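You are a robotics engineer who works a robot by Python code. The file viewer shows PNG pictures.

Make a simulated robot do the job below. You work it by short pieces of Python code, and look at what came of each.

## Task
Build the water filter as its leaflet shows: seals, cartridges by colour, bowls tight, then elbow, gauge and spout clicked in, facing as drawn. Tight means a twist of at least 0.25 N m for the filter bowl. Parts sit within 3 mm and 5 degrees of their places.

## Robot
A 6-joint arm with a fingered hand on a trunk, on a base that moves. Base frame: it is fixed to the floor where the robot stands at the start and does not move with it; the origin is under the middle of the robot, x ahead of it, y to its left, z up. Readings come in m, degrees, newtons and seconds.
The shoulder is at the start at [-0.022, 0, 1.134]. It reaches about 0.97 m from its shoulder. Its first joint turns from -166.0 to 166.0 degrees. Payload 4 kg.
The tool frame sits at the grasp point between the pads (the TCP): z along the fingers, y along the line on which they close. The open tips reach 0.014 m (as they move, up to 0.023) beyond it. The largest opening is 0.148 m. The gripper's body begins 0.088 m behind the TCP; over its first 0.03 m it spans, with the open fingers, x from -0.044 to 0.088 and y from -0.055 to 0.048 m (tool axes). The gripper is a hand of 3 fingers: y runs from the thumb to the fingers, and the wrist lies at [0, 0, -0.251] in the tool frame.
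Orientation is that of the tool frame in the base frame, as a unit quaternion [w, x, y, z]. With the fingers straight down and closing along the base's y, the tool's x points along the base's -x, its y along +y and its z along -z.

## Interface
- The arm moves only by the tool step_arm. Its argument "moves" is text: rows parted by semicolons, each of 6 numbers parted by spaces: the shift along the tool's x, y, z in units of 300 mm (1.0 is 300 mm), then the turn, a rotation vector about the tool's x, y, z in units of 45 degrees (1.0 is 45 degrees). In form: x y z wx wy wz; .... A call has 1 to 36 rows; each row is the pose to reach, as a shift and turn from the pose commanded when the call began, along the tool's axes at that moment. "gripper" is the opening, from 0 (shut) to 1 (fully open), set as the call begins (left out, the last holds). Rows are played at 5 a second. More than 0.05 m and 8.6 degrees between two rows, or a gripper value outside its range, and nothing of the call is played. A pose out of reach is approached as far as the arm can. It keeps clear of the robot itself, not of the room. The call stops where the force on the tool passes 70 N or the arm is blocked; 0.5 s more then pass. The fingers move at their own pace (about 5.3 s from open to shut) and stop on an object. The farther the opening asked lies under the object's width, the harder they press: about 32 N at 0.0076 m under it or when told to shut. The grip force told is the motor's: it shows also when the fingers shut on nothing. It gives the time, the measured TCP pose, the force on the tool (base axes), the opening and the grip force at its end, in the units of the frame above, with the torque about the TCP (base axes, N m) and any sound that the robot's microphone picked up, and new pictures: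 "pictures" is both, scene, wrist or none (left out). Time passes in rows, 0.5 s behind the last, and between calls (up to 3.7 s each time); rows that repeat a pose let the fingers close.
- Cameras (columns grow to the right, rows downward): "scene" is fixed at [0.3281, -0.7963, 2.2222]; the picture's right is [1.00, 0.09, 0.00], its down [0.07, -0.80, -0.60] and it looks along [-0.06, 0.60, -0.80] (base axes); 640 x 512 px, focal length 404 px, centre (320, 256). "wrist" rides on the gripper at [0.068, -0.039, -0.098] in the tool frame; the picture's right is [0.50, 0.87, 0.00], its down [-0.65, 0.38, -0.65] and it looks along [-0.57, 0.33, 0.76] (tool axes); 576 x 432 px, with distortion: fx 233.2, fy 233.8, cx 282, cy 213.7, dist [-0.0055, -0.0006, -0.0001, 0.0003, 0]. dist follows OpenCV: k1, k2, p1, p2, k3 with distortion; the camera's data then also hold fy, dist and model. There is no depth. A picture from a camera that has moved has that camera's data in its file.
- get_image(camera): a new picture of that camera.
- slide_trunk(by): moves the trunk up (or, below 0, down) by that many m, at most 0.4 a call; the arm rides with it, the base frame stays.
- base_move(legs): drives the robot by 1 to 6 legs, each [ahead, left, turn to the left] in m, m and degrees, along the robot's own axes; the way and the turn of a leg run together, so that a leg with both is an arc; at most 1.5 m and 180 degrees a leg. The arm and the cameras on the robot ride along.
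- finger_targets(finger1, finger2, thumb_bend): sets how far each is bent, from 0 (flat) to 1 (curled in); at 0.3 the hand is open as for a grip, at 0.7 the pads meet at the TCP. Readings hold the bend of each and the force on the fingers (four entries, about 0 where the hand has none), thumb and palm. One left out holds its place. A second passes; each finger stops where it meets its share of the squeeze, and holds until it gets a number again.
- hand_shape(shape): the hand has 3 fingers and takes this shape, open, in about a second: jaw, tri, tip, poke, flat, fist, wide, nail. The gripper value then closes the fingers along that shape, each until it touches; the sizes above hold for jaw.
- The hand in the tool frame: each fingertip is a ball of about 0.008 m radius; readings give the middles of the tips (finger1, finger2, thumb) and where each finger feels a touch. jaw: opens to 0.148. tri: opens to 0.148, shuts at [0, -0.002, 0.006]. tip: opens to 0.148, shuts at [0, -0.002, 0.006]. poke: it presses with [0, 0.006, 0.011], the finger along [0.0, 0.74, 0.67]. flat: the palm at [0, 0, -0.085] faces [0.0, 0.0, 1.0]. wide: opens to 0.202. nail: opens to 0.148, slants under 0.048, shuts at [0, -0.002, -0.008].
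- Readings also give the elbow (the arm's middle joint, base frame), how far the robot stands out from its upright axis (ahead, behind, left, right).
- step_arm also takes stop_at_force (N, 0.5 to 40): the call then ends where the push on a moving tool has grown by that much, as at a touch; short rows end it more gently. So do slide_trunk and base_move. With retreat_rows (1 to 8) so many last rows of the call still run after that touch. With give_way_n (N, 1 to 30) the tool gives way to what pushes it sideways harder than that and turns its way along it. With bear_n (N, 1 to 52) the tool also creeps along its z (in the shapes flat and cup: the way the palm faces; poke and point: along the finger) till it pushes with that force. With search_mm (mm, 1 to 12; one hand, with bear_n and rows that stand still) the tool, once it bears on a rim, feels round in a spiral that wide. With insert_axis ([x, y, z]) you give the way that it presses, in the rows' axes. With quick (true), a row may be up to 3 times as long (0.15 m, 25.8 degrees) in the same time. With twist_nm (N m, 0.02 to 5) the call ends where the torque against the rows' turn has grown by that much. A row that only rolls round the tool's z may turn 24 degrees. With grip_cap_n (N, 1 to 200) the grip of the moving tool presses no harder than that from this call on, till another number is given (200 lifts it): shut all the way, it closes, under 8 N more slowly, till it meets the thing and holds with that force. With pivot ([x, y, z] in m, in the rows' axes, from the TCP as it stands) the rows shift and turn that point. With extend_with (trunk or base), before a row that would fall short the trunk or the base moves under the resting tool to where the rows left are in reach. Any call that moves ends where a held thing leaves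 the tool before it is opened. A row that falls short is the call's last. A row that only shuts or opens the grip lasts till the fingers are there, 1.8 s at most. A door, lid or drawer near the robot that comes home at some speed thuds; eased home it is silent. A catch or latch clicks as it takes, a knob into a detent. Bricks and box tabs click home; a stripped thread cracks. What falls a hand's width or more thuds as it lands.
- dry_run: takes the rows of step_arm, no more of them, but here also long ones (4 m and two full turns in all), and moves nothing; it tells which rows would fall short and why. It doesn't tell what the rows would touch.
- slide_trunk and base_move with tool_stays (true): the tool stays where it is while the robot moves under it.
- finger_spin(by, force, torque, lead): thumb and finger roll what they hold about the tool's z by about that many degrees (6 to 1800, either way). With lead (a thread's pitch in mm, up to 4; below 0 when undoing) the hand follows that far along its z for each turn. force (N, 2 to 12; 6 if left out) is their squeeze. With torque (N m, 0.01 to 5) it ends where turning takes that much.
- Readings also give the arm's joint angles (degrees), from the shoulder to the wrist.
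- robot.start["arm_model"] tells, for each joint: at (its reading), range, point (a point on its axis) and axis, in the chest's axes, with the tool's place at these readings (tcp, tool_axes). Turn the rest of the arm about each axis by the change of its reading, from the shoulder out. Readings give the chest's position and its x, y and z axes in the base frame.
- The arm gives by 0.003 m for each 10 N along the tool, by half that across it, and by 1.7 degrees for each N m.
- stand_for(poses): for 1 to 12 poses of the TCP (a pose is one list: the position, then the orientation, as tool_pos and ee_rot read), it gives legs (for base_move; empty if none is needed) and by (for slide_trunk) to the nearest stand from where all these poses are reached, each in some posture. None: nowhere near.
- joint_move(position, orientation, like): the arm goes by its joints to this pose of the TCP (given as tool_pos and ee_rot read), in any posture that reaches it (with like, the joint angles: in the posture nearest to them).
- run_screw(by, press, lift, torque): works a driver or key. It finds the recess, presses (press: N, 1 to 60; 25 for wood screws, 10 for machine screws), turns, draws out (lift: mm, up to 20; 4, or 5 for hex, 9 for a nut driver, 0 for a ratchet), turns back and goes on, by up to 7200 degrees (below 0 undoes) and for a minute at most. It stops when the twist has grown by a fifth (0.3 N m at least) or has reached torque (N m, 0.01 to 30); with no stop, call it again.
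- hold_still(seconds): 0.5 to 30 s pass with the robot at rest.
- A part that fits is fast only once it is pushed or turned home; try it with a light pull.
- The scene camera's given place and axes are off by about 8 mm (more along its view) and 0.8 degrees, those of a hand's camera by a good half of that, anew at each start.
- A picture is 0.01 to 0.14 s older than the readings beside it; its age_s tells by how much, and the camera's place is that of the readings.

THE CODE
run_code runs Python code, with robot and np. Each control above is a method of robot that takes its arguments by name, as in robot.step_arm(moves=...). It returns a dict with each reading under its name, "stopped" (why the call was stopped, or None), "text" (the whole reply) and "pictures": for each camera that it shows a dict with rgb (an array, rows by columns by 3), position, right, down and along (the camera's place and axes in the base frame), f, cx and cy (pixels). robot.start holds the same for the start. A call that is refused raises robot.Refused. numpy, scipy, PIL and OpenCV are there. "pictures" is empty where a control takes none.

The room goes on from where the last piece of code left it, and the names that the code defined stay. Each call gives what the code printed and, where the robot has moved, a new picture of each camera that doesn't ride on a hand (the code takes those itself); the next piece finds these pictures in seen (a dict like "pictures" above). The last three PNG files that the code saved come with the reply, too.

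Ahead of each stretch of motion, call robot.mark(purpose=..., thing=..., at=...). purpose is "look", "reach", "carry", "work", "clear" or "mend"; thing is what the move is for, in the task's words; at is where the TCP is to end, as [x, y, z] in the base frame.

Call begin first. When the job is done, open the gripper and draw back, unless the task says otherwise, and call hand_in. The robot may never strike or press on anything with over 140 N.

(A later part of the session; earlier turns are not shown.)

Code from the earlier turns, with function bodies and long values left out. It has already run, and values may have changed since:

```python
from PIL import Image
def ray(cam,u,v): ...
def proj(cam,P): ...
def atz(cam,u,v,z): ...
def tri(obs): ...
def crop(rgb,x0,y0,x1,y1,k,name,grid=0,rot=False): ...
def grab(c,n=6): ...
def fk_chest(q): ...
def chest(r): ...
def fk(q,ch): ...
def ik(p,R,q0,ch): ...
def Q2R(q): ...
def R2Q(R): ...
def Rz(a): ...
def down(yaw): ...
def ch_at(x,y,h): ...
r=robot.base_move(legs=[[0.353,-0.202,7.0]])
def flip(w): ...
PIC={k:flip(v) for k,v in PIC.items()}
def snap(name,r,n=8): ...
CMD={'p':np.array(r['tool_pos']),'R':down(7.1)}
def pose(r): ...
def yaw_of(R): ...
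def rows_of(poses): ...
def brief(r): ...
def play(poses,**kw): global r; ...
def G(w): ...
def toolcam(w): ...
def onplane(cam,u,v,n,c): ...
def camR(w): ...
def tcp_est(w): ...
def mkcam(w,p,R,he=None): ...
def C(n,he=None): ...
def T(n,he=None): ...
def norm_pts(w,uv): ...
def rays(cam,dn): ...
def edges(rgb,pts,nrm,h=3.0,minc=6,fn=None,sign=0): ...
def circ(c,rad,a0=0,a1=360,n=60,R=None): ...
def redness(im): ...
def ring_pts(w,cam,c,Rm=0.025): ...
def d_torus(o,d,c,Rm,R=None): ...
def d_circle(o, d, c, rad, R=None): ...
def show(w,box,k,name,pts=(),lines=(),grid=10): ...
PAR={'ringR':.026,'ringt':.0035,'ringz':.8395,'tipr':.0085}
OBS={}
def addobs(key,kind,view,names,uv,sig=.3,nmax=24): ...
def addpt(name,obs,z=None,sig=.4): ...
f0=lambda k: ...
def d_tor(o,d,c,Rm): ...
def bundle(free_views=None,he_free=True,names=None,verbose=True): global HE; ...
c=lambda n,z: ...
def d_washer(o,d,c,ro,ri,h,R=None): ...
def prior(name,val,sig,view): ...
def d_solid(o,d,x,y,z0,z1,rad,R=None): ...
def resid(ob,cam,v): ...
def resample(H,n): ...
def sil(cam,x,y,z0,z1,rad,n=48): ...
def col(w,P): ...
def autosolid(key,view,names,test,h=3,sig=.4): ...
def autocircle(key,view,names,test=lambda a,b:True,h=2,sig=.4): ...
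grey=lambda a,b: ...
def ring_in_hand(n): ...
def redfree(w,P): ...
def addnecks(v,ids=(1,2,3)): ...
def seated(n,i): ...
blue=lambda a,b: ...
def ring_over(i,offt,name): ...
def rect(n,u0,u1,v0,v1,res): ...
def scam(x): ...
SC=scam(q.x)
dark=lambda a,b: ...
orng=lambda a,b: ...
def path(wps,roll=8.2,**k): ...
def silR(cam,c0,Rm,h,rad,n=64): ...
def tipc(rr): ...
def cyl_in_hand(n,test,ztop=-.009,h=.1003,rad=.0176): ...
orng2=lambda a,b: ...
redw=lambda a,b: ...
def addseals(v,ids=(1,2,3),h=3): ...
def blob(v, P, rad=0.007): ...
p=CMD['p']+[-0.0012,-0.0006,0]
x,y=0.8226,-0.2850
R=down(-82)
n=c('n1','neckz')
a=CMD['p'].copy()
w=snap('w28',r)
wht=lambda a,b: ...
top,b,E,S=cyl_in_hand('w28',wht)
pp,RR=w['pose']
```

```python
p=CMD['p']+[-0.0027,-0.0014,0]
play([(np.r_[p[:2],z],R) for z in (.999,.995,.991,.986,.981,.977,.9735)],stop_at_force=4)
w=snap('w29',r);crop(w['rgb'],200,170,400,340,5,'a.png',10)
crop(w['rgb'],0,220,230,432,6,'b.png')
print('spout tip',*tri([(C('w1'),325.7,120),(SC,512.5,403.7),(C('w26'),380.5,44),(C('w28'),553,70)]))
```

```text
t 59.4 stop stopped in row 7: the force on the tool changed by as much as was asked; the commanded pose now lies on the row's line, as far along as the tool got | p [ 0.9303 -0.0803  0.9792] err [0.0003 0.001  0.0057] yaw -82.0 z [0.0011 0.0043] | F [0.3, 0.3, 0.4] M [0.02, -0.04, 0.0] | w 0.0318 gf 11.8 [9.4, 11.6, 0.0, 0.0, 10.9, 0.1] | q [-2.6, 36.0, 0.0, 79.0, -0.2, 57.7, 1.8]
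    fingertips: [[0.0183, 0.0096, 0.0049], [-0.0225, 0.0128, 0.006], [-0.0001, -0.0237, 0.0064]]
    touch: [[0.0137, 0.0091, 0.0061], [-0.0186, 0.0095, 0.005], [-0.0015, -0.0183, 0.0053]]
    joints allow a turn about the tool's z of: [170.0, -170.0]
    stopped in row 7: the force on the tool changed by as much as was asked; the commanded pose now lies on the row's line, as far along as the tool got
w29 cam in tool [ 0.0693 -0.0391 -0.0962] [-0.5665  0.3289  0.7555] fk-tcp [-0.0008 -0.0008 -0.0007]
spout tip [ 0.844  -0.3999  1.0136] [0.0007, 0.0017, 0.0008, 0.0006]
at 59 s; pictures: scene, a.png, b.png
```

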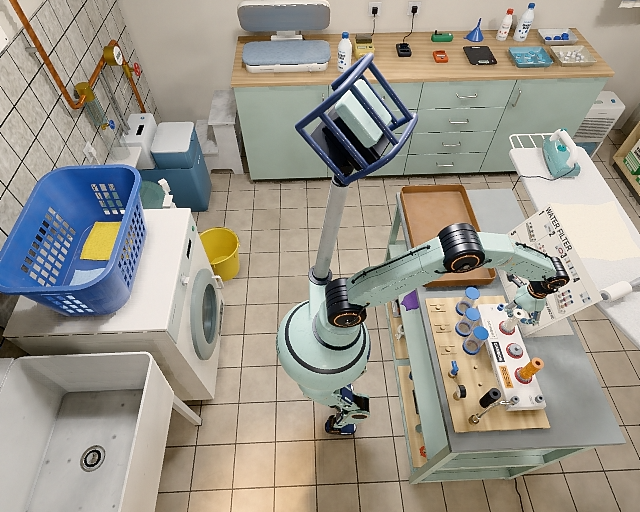

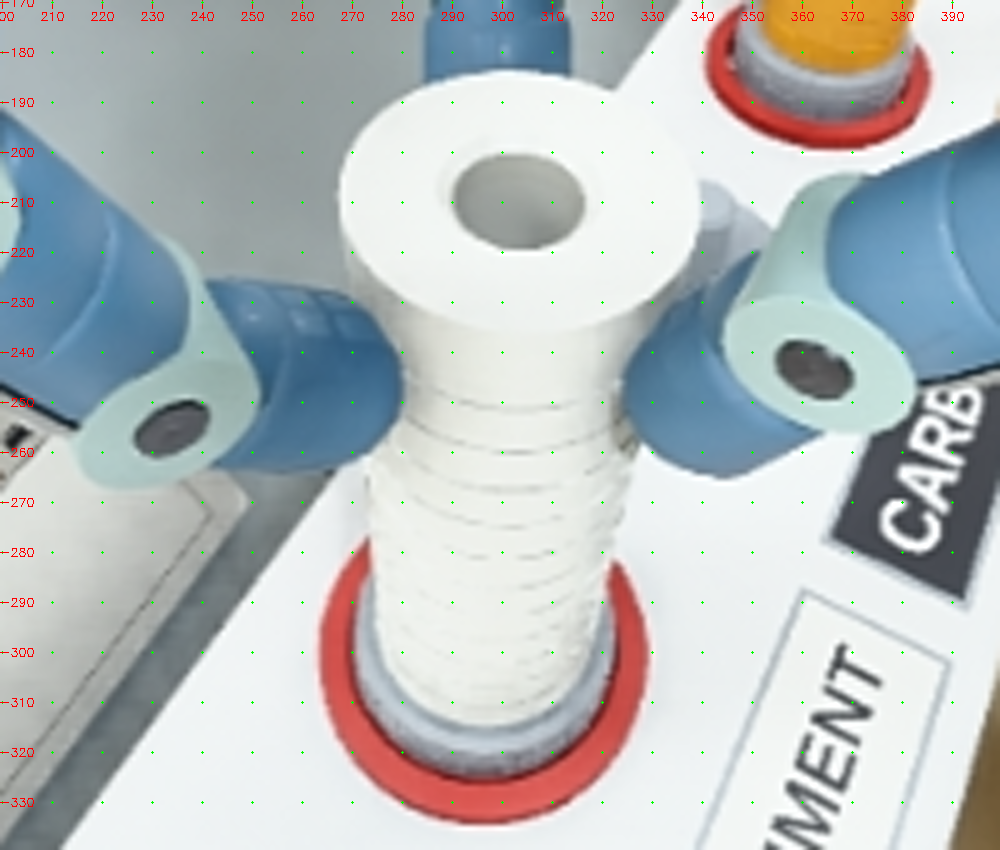

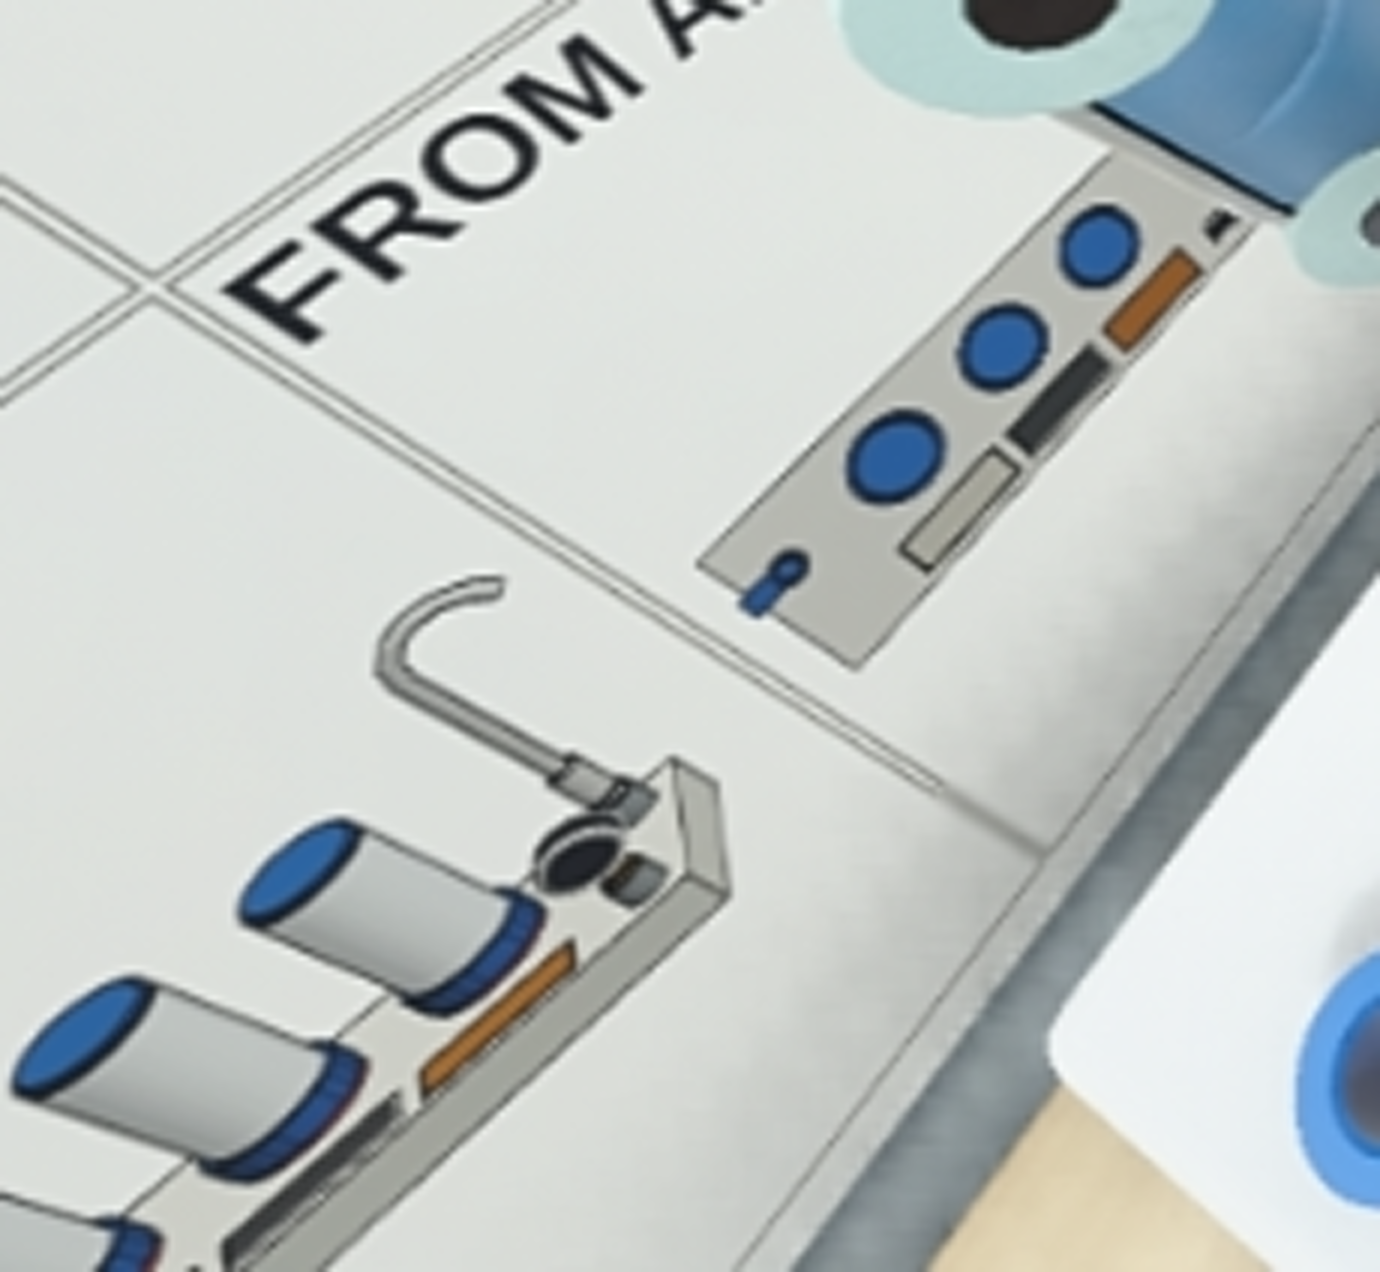

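```python
def resync(w,dz=0):
    p=(w.get('pose') or tcp_est(w))[0].copy();p[2]+=dz;print('resync',p-CMD['p']);CMD['p']=p
addseals('w29',(1,3));bundle(['w29'],False);resync(PIC['w29'],-.0003)
a=CMD['p'].copy()
robot.mark(purpose='clear',thing='white cartridge',at=[a[0],a[1],1.02])
play([(a,R)],gripper=G(0.05))
x,y=PAR['blackx'],PAR['blacky'];R0_=R;R=down(-72)
robot.mark(purpose='reach',thing='black cartridge',at=[x,y,0.926])
play(path([(np.r_[a[:2],1.025],R0_),([.87,-.17,1.02],down(-77)),([x-.004,y+.04,0.985],R),([x,y,0.962],R)],step=0.042,blend=0.02))
w=snap('w30',r)
show(w,(0,0,576,432),2,'a.png',[],[sil(C('w30'),PAR[k+'x'],PAR[k+'y'],PAR['boardz'],PAR['cartz'],PAR['cartr'])[0] for k in ('black',)],grid=20)
crop(grab('scene',2)['rgb'],450,320,580,440,9,'b.png',10)
Image.fromarray(np.hstack([rect(n,-.06,-.01,-.045,0.005,.00008) for n in ('w28','w29')])).save('c.png')
```

```text
w29 dp [ 0.6  1.3 -0.1] [ 0.06 -0.03  0.07] p [ 0.9304 -0.0785  0.9789]

worst [(0.3, 's3x', 'w29'), (0.3, 's1x', 'w29')]
resync [0.0004 0.0028 0.0051]
t 60.4 stop None | p [ 0.9302 -0.0806  0.9788] err [-0.0002 -0.0021  0.0002] yaw -82.0 z [0.0011 0.0043] | F [0.2, -0.4, 0.4] M [-0.01, 0.05, -0.02] | w 0.0503 gf 0.1 [0.0, 0.0, 0.0, 0.1, 0.0, 0.1] | q [-2.6, 36.1, 0.0, 79.0, -0.2, 57.8, 1.8]
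    mean force: [0.54, 0.63, 0.81]
    fingertips: [[0.0281, 0.0162, 0.006], [-0.0288, 0.0171, 0.0055], [-0.0002, -0.0323, 0.0051]]
    joints allow a turn about the tool's z of: [170.0, -170.0]
t 62.9 stop None | p [ 0.8311 -0.3458  0.9626] err [-0.0002 -0.0015  0.0006] yaw -71.9 z [-0.0044  0.0007] | F [0.4, 0.2, 0.6] M [0.04, -0.02, -0.01] | w 0.0508 gf 0.0 [0.0, 0.0, 0.1, 0.1, 0.1, 0.0] | q [26.3, 27.5, 0.0, 99.7, 4.2, 46.6, -39.9]
    fingertips: [[0.0281, 0.0162, 0.006], [-0.0288, 0.0171, 0.0055], [-0.0002, -0.0323, 0.0051]]
    joints allow a turn about the tool's z of: [210.0, -130.0]
w30 cam in tool [ 0.0679 -0.0398 -0.0955] [-0.5683  0.3279  0.7547] fk-tcp [-0.0007 -0.0008 -0.0013]
at 63 s; pictures: scene, a.png, b.png, c.png
```

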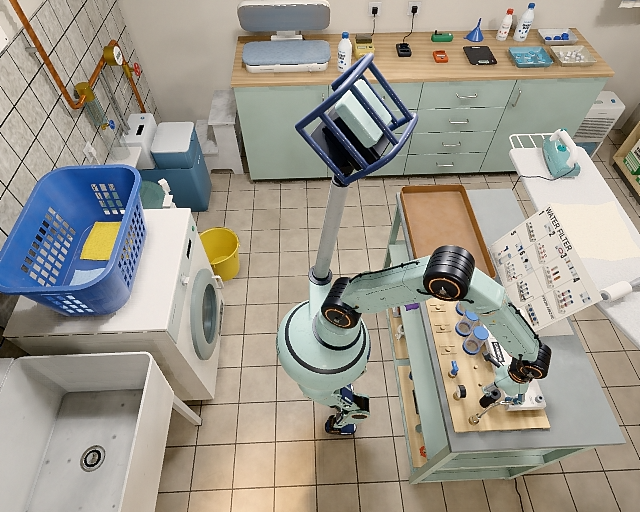

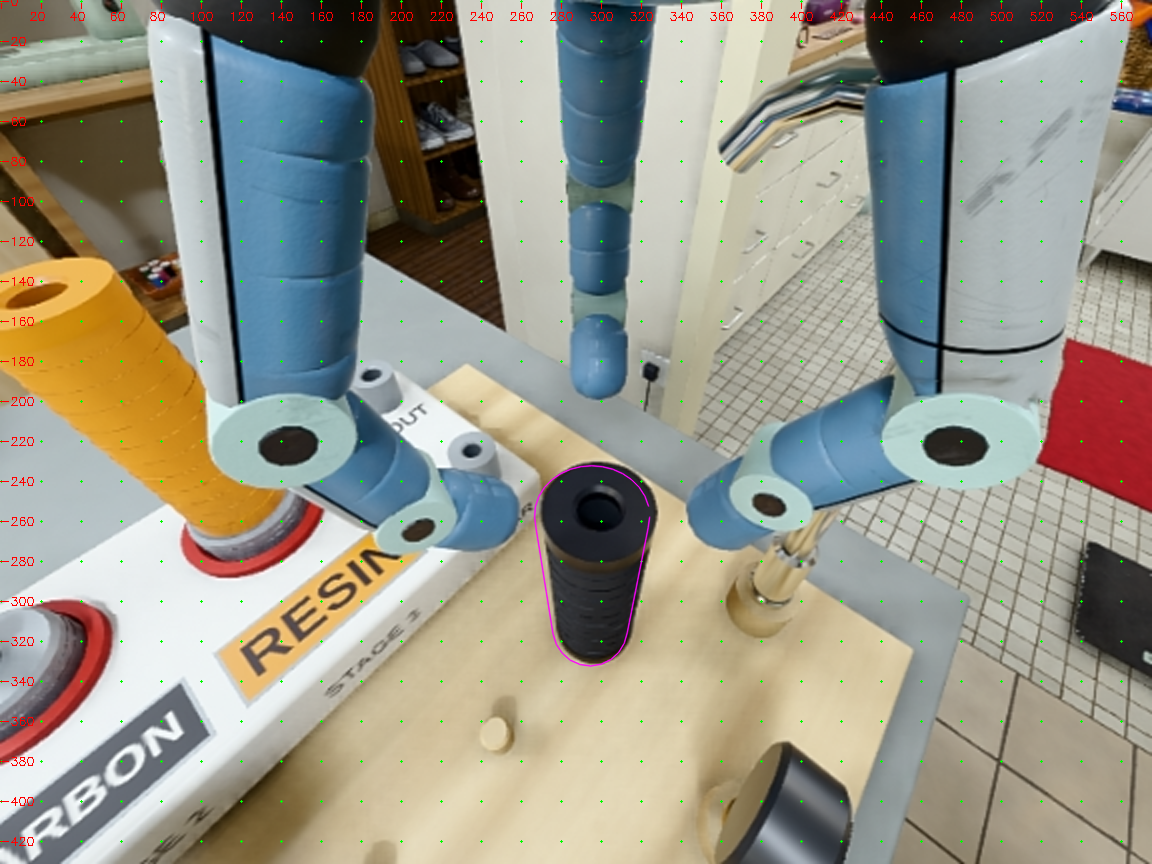

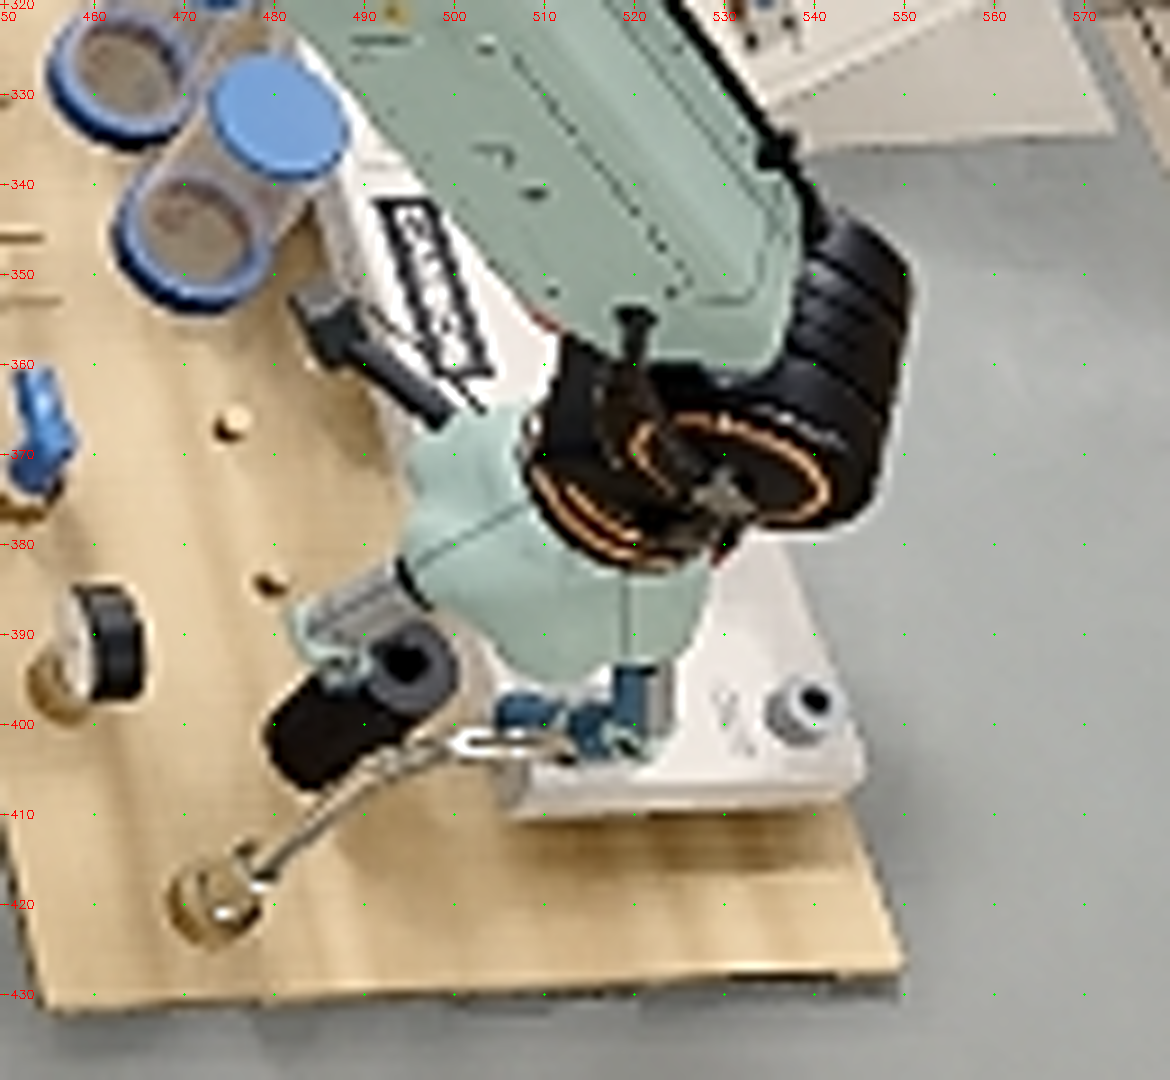

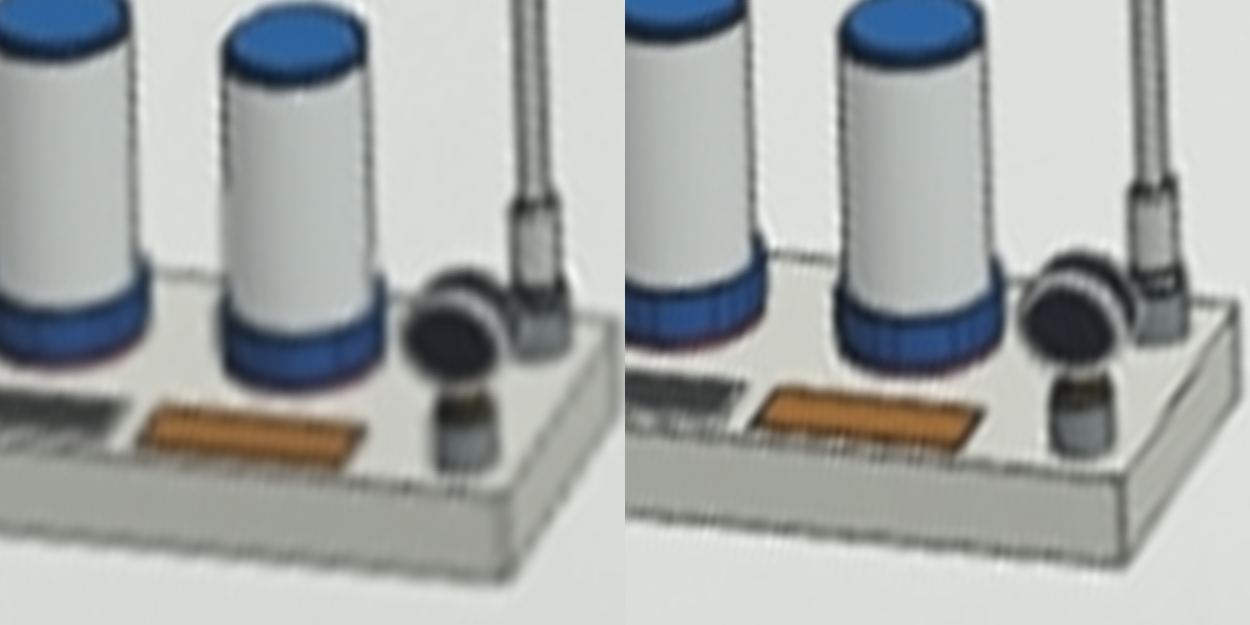

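```python
for v in ('w26','w27','w30'): autosolid('blk',v,['blackx','blacky','boardz','cartz','cartr'],dark,h=5)
addseals('w26',(2,),4);addseals('w27',(2,),4);addseals('w30',(2,3),4);addseals('w25',(2,3))
for v in ('w28','w29'): autosolid('insock',v,['inx','iny','topz','sockz','sockr'],blue)
for v in ('w26','w27'):
    autosolid('gsock',v,['gx','gy','topz','sockz','sockr2'],grey,h=4);autosolid('outsock',v,['outx','outy','topz','sockz','sockr2'],grey,h=3)
addpt('g',{'w26':(263.3,191.8),'w27':(260.1,162.5),'w30':(235.5,225)},'sockz',.6)
OBS.pop(('col3','w21'),None)
bundle()
print('spout tip',*tri([(C('w1'),325.7,120),(C('w26'),380.5,44),(C('w28'),553,70),(C('w30'),364.5,79.5)]))
print('collar',*tri([(C('w1'),303.2,202),(C('w2'),543,406),(C('w27'),424,178),(C('w30'),398,272.5)]))
```

```text
HE mm [1.006  2.9545 3.7292] deg [0.1481 0.1238 0.115 ] sd [0.2293 0.2055 0.4028] [0.0442 0.0517 0.0532]
w0 dp [0.1 0.3 0.4] [ 0.1  -0.18  0.09] p [ 0.203  -0.3693  1.0859]
w1 dp [-0.2  0.8  0.2] [ 0.02 -0.02  0.06] p [ 0.6109 -0.5197  1.0859]
w10 dp [-0.1 -0.3  0.1] [-0.03 -0.07 -0.03] p [ 0.9642 -0.2554  0.9403]
w13 dp [ 0.7 -0.6  0.3] [ 0.06  0.03 -0.03] p [ 0.9449 -0.1684  0.896 ]
w15 dp [-0.1  0.1 -0.1] [-0.02  0.02 -0.03] p [ 0.943  -0.1661  0.9308]
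w18 dp [ 0.1 -1.   0.3] [0.04 0.03 0.02] p [ 0.9312 -0.0806  0.8971]
w2 dp [-1.3 -0.4  0.4] [-0.2  -0.01 -0.08] p [ 0.6899 -0.2582  0.9946]
w20 dp [-0.9 -0.4 -0.7] [0.06 0.05 0.03] p [ 0.9313 -0.08    0.9311]
w21 dp [ 1.3  0.1 -0.2] [-0.07 -0.07 -0.05] p [ 0.8131 -0.2258  0.9599]
w23 dp [-0.3 -0.1 -0.5] [-0.04  0.01  0.05] p [ 0.8139 -0.2246  0.9232]
w24 dp [-0.2  0.4  0.2] [ 0.   -0.01 -0.02] p [ 0.9574 -0.2529  1.0016]
w25 dp [-0.1  0.2  0.2] [ 0.   -0.   -0.01] p [ 0.9556 -0.2536  0.9764]
w26 dp [0.9 0.4 0.2] [ 0.02  0.01 -0.01] p [ 0.8214 -0.2841  0.9612]
w27 dp [0.3 0.2 0.3] [-0.09  0.08  0.03] p [ 0.8215 -0.2831  0.9253]
w28 dp [0.2 0.5 0. ] [ 0.03 -0.02  0.03] p [ 0.9343 -0.0781  1.0033]
w29 dp [ 0.1  0.1 -0.5] [-0.01 -0.04  0.08] p [ 0.93   -0.0797  0.9785]
w3 dp [-0.3 -0.2  1. ] [-0.12  0.11 -0.02] p [ 0.7215 -0.1715  0.9169]
w30 dp [ 0.3  0.9 -0.7] [-0.02 -0.03  0.05] p [ 0.8307 -0.3453  0.9614]
w4 dp [-0.4 -0.8 -0.4] [-0.06  0.12 -0.02] p [ 0.7259 -0.1667  0.8464]
w7 dp [ 0.3  0.2 -0.4] [ 0.01 -0.04 -0.01] p [ 0.9642 -0.2443  0.9504]
w8 dp [-0.3 -0.3 -0.2] [0.05 0.02 0.01] p [ 0.963  -0.2553  0.8975]
blackx 0.8303(0.3), blacky -0.3448(0.3), boardz 0.8315(0.3), bowl1x 0.7965(0.3), bowl1y 0.0035(0.4), bowl2x 0.8123(0.3), bowl2y -0.0662(0.3), bowl3x 0.8063(0.3), bowl3y -0.1504(0.3), bowlz 0.9552(0.4), cLx 0.6558(0.8), cLy 0.0381(1.2), cRx 0.7233(1.3), cRy -0.4457(1.1), capr 0.0248(0.2), capz0 0.9506(0.4), cartr 0.0176(0.0), cartz 0.9321(0.4), colr 0.0289(0.1), colz 0.8495(0.4), gx 0.9100(0.3), gy -0.3415(0.3), inx 0.9210(0.3), iny -0.0013(0.3), n1x 0.9321(0.3), n1y -0.0805(0.3), n2x 0.9443(0.2), n2y -0.1674(0.3), n3x 0.9564(0.3), n3y -0.2545(0.3), neckr 0.0212(0.1), neckz 0.8844(0.4), orangex 0.8133(0.2), orangey -0.2260(0.2), outx 0.9892(0.3), outy -0.3303(0.3),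 pegz 0.9038(0.4), ring1x 0.7006(0.4), ring1y 0.0005(0.7), ring2x 0.7125(0.3), ring2y -0.0834(0.5), ring3x 0.7246(0.3), ring3y -0.1674(0.3), ringh 0.0034(0.1), ringri 0.0226(0.1), ringro 0.0286(0.1), ringz 0.8409(0.5), s1x 0.9324(0.3), s1y -0.0803(0.3), s2x 0.9440(0.2), s2y -0.1670(0.2), s3x 0.9567(0.2), s3y -0.2538(0.2), sockr 0.0108(0.0), sockr2 0.0108(0.1), sockz 0.8902(0.4), sr 0.0283(0.0), sz 0.8744(0.4), topz 0.8701(0.4), whitex 0.8210(1.1), whitey -0.2856(0.9), tipr 0.0083(0.2)
worst [(1.7, 'bowl3x', 'w2'), (1.6, 'blackx', 'w26'), (1.5, 'ring2x', 'w4'), (1.5, 'blackx', 'w27'), (1.4, 'ring3x', 'w4')]
spout tip [ 0.8439 -0.3996  1.0134] [0.0009, 0.0005, 0.001, 0.0009]
collar [ 0.7841 -0.4068  0.8928] [0.0003, 0.0002, 0.0003, 0.0007]
at 63 s; pictures: none, as the robot has not moved
```

```python
play([([0.8309,-0.3442,z],R) for z in (.952,.940,.931,.926)],stop_at_force=3)
w=snap('w31',r);crop(w['rgb'],0,0,576,432,2,'b.png',20)
assert not r['stopped'] and abs(r['wrist_force'][2])<2.5 and max(r['finger forces'])<.5
play([(CMD['p'],R)]*3,gripper=0)
assert .028<r['grip_width']<.035
n=c('n2','neckz')-R@np.r_[tipc(r),0]+[0,.0008,0];a=CMD['p'].copy()
robot.mark(purpose='carry',thing='black cartridge',at=[n[0],n[1],0.979])
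play(path([(np.r_[a[:2],0.985],R),([.845,-.30,1.025],R),([.885,-.195,1.03],down(-80)),(np.r_[n[:2],1.025],down(-82)),(np.r_[n[:2],1.005],down(-82))],step=0.038,blend=0.022));R=down(-82)
w=snap('w32',r)
crop(w['rgb'],0,0,576,432,2,'c.png',20)
blk=lambda a,b:(a.mean(1)<95)&(b.max(1)>a.max(1)+35)&~((b[:,2]>b[:,0]+25))
top,b,E,S=cyl_in_hand('w32',blk,ztop=-.007)
addseals('w32');bundle(['w32'],False);pp,RR=w['pose'];print('bottom-peg',pp+RR@b-c('n2','pegz'),'top',pp+RR@top-c('n2','pegz'))
show(w,(200,170,400,350),6,'a.png',[E],[S]+[sil(C('w32'),PAR[f'n{i}x'],PAR[f'n{i}y'],PAR['topz'],PAR['neckz'],PAR['neckr'])[0] for i in (2,)],grid=20)
```

```text
t 64.8 stop None | p [ 0.8303 -0.345   0.9251] err [-0.0006 -0.0008 -0.0009] yaw -71.9 z [-0.004  -0.0021] | F [1.1, -0.8, -0.5] M [0.01, 0.01, 0.01] | w 0.0508 gf 0.0 [0.0, 0.0, 0.0, 0.0, 0.0, 0.0] | q [26.0, 30.9, 0.0, 100.8, 4.3, 42.0, -39.9]
    fingertips: [[0.0281, 0.0162, 0.006], [-0.0288, 0.0171, 0.0055], [-0.0002, -0.0323, 0.0051]]
    joints allow a turn about the tool's z of: [210.0, -130.0]
w31 cam in tool [ 0.0684 -0.0394 -0.0972] [-0.5676  0.327   0.7557] fk-tcp [-0.0001 -0.0013  0.0003]
t 66.5 stop None | p [ 0.8304 -0.3451  0.9251] err [-0.0005 -0.0009 -0.0009] yaw -71.9 z [-0.004  -0.0021] | F [-0.2, -0.2, 0.3] M [-0.01, 0.0, 0.01] | w 0.031 gf 14.0 [12.1, 11.9, 0.1, 0.0, 12.2, 0.0] | q [26.0, 30.9, 0.0, 100.9, 4.3, 42.0, -39.9]
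    mean force: [-0.16, 0.23, 0.01]
    fingertips: [[0.0203, 0.0121, 0.0057], [-0.0205, 0.0108, 0.0052], [-0.0006, -0.0212, 0.0057]]
    touch: [[0.0146, 0.0086, 0.0049], [-0.0163, 0.0084, 0.0043], [-0.0001, -0.0171, 0.0048]]
    joints allow a turn about the tool's z of: [210.0, -130.0]
t 69.1 stop None | p [ 0.9412 -0.1706  1.0037] err [-0.0018 -0.0033 -0.0013] yaw -82.1 z [0.0028 0.0002] | F [-0.3, 0.1, -1.6] M [0.04, 0.01, -0.01] | w 0.031 gf 14.5 [11.9, 11.6, 0.0, 0.1, 12.2, 0.0] | q [6.3, 34.8, 0.0, 76.8, 0.9, 61.2, -7.4]
    fingertips: [[0.0203, 0.0121, 0.0057], [-0.0205, 0.0108, 0.0052], [-0.0006, -0.0212, 0.0057]]
    touch: [[0.0145, 0.0092, 0.0044], [-0.0165, 0.0085, 0.0053], [-0.0002, -0.0175, 0.0054]]
    joints allow a turn about the tool's z of: [180.0, -160.0]
w32 cam in tool [ 0.0687 -0.0389 -0.0964] [-0.5638  0.3259  0.7588] fk-tcp [-0.0002 -0.0006 -0.0002]
tips [0.0002 0.0015] top [ 0.      0.0007 -0.0077] bottom [0.     0.0012 0.0926] tilt [-0.2798  0.0151] 43 0.2733694427094271
w32 dp [-0.2  0.2  0.4] [0.01 0.02 0.02] p [ 0.9406 -0.1701  1.0039]

worst [(0.3, 's3x', 'w32'), (0.3, 's2x', 'w32'), (0.2, 's1x', 'w32')]
bottom-peg [-0.0025 -0.0023  0.0076] top [-0.0031 -0.0026  0.1079]
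at 69 s; pictures: scene, b.png, c.png, a.png
```

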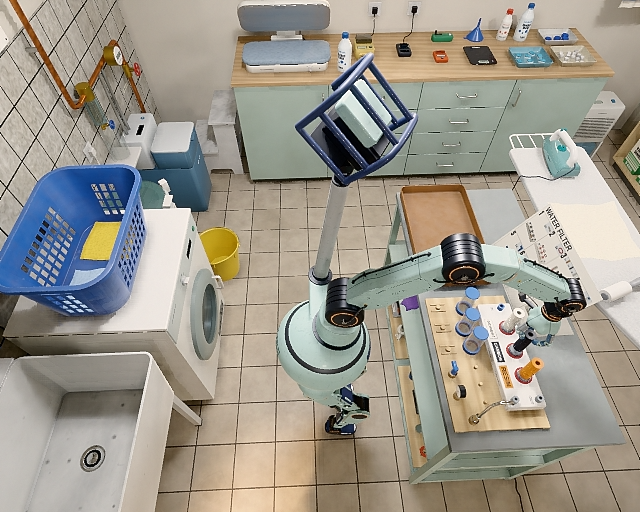

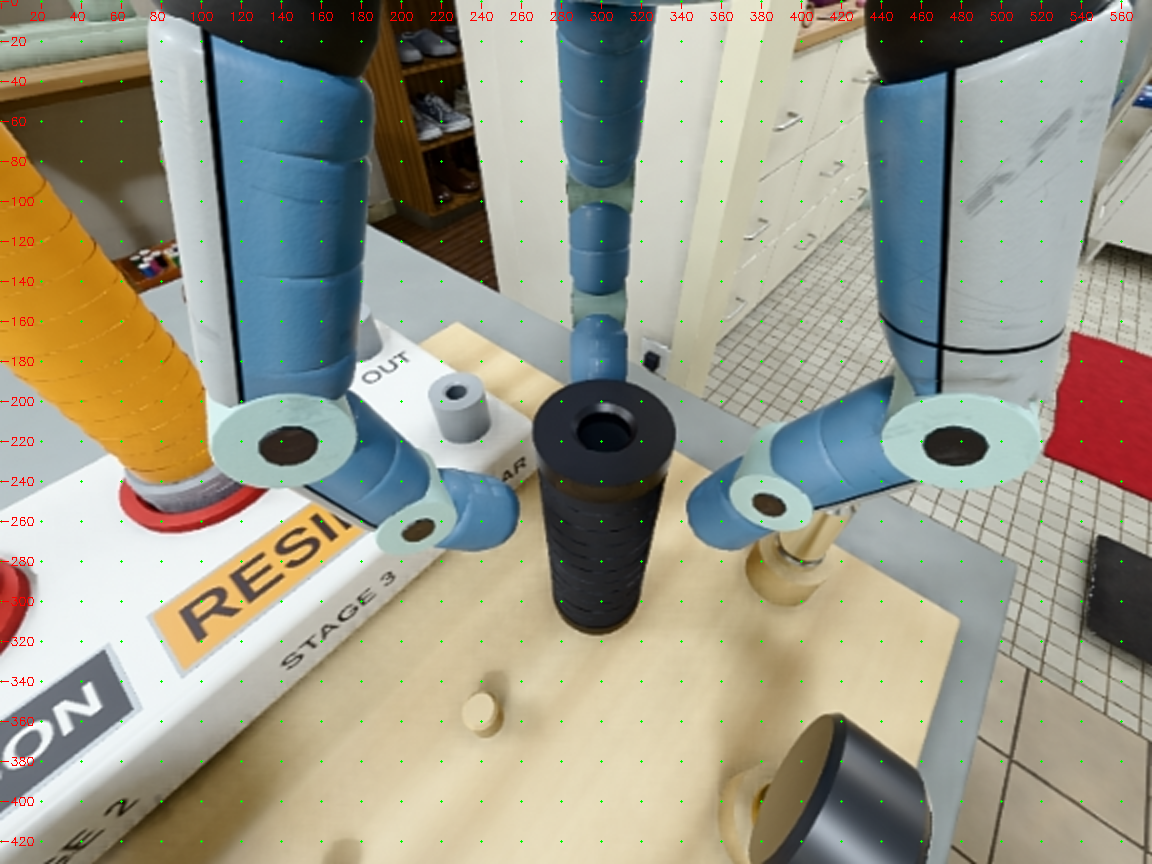

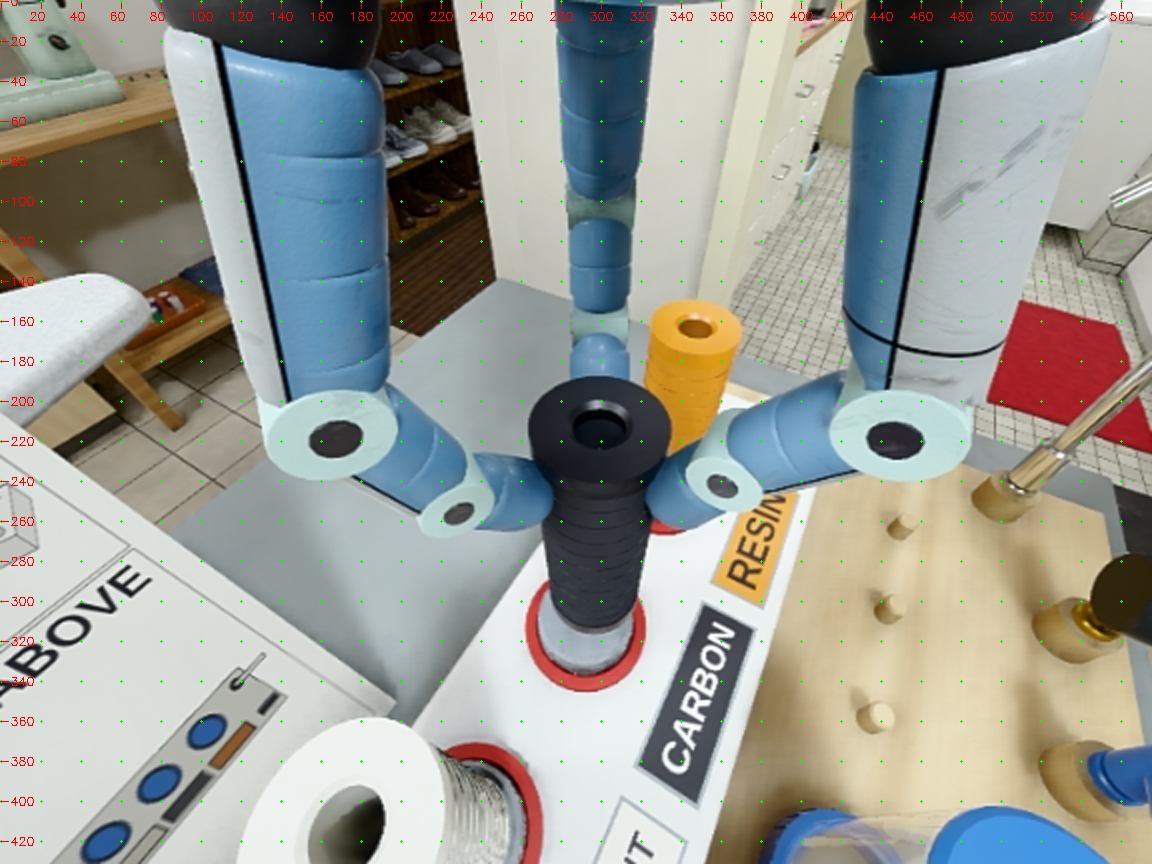

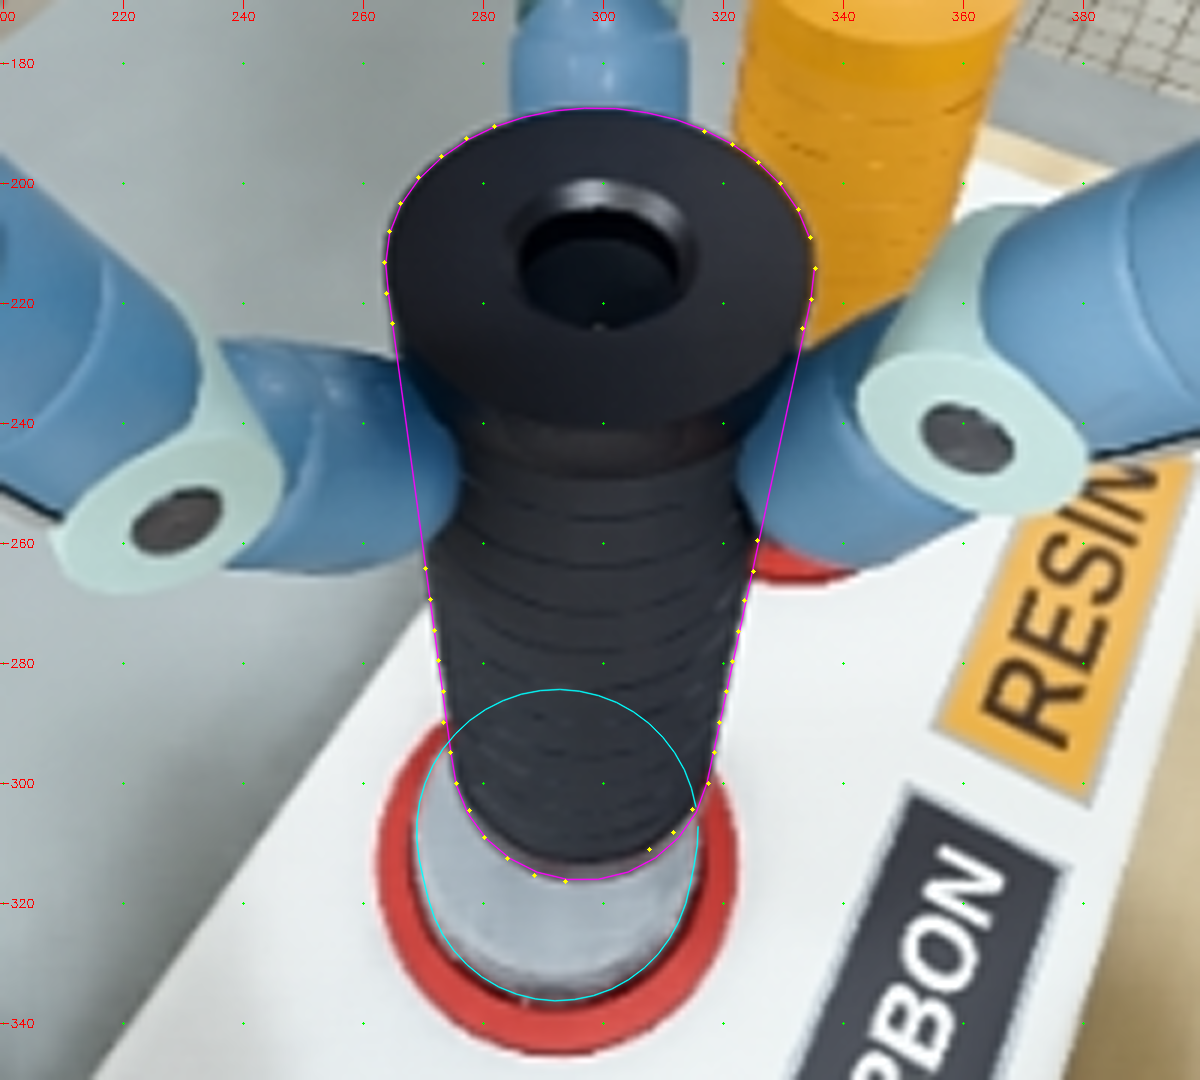

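```python
w=snap('w33',r);print(w['position']-PIC['w32']['position'])
top,b,E,S=cyl_in_hand('w33',blk,ztop=-.007)
addseals('w33');bundle(['w33'],False);pp,RR=w['pose'];e=pp+RR@b-c('n2','pegz');print('bottom-peg',e)
assert np.linalg.norm(e[:2])<.005
p=CMD['p']-[e[0],e[1],0]
play([(np.r_[p[:2],z],R) for z in (1.003,.999,.995,.990,.985,.981,.977)],stop_at_force=4)
w=snap('w34',r);crop(w['rgb'],200,170,400,340,5,'a.png',10)
crop(w['rgb'],0,250,200,432,6,'b.png')
crop(np.hstack([PIC[n]['rgb'][340:432,370:480] for n in ('w30','w31')]),0,0,220,92,6,'c.png')
```

```text
w33 cam in tool [ 0.0687 -0.0389 -0.0964] [-0.5638  0.3259  0.7588] fk-tcp [-0.0002 -0.0006 -0.0002]
[0. 0. 0.]
tips [0.0002 0.0015] top [-0.0001  0.0008 -0.0077] bottom [0.0001 0.0011 0.0926] tilt [-0.2019  0.1237] 42 0.21634030598173898
w33 dp [-0.2  0.2  0.4] [0.01 0.02 0.02] p [ 0.9406 -0.1701  1.004 ]

worst [(0.3, 's2x', 'w33'), (0.2, 's3x', 'w33'), (0.2, 's1x', 'w33')]
bottom-peg [-0.0025 -0.0022  0.0075]
t 71.3 stop stopped in row 7: the force on the tool changed by as much as was asked; the commanded pose now lies on the row's line, as far along as the tool got | p [ 0.9446 -0.1676  0.9791] err [-0.0009 -0.0025  0.0021] yaw -82.1 z [0.0028 0.0002] | F [-1.3, -0.2, 0.8] M [-0.04, 0.02, -0.02] | w 0.0309 gf 14.2 [12.2, 11.9, 0.0, 0.0, 13.0, 0.0] | q [6.0, 36.9, 0.0, 77.3, 0.9, 58.6, -7.2]
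    fingertips: [[0.0203, 0.0121, 0.0057], [-0.0205, 0.0108, 0.0052], [-0.0006, -0.0212, 0.0057]]
    touch: [[0.0149, 0.0092, 0.0049], [-0.0166, 0.008, 0.0052], [0.0001, -0.0174, 0.0054]]
    joints allow a turn about the tool's z of: [180.0, -160.0]
    stopped in row 7: the force on the tool changed by as much as was asked; the commanded pose now lies on the row's line, as far along as the tool got
w34 cam in tool [ 0.07   -0.0409 -0.0974] [-0.5658  0.3285  0.7562] fk-tcp [-0.0011 -0.0007 -0.0004]
at 71 s; pictures: scene, a.png, b.png, c.png
```

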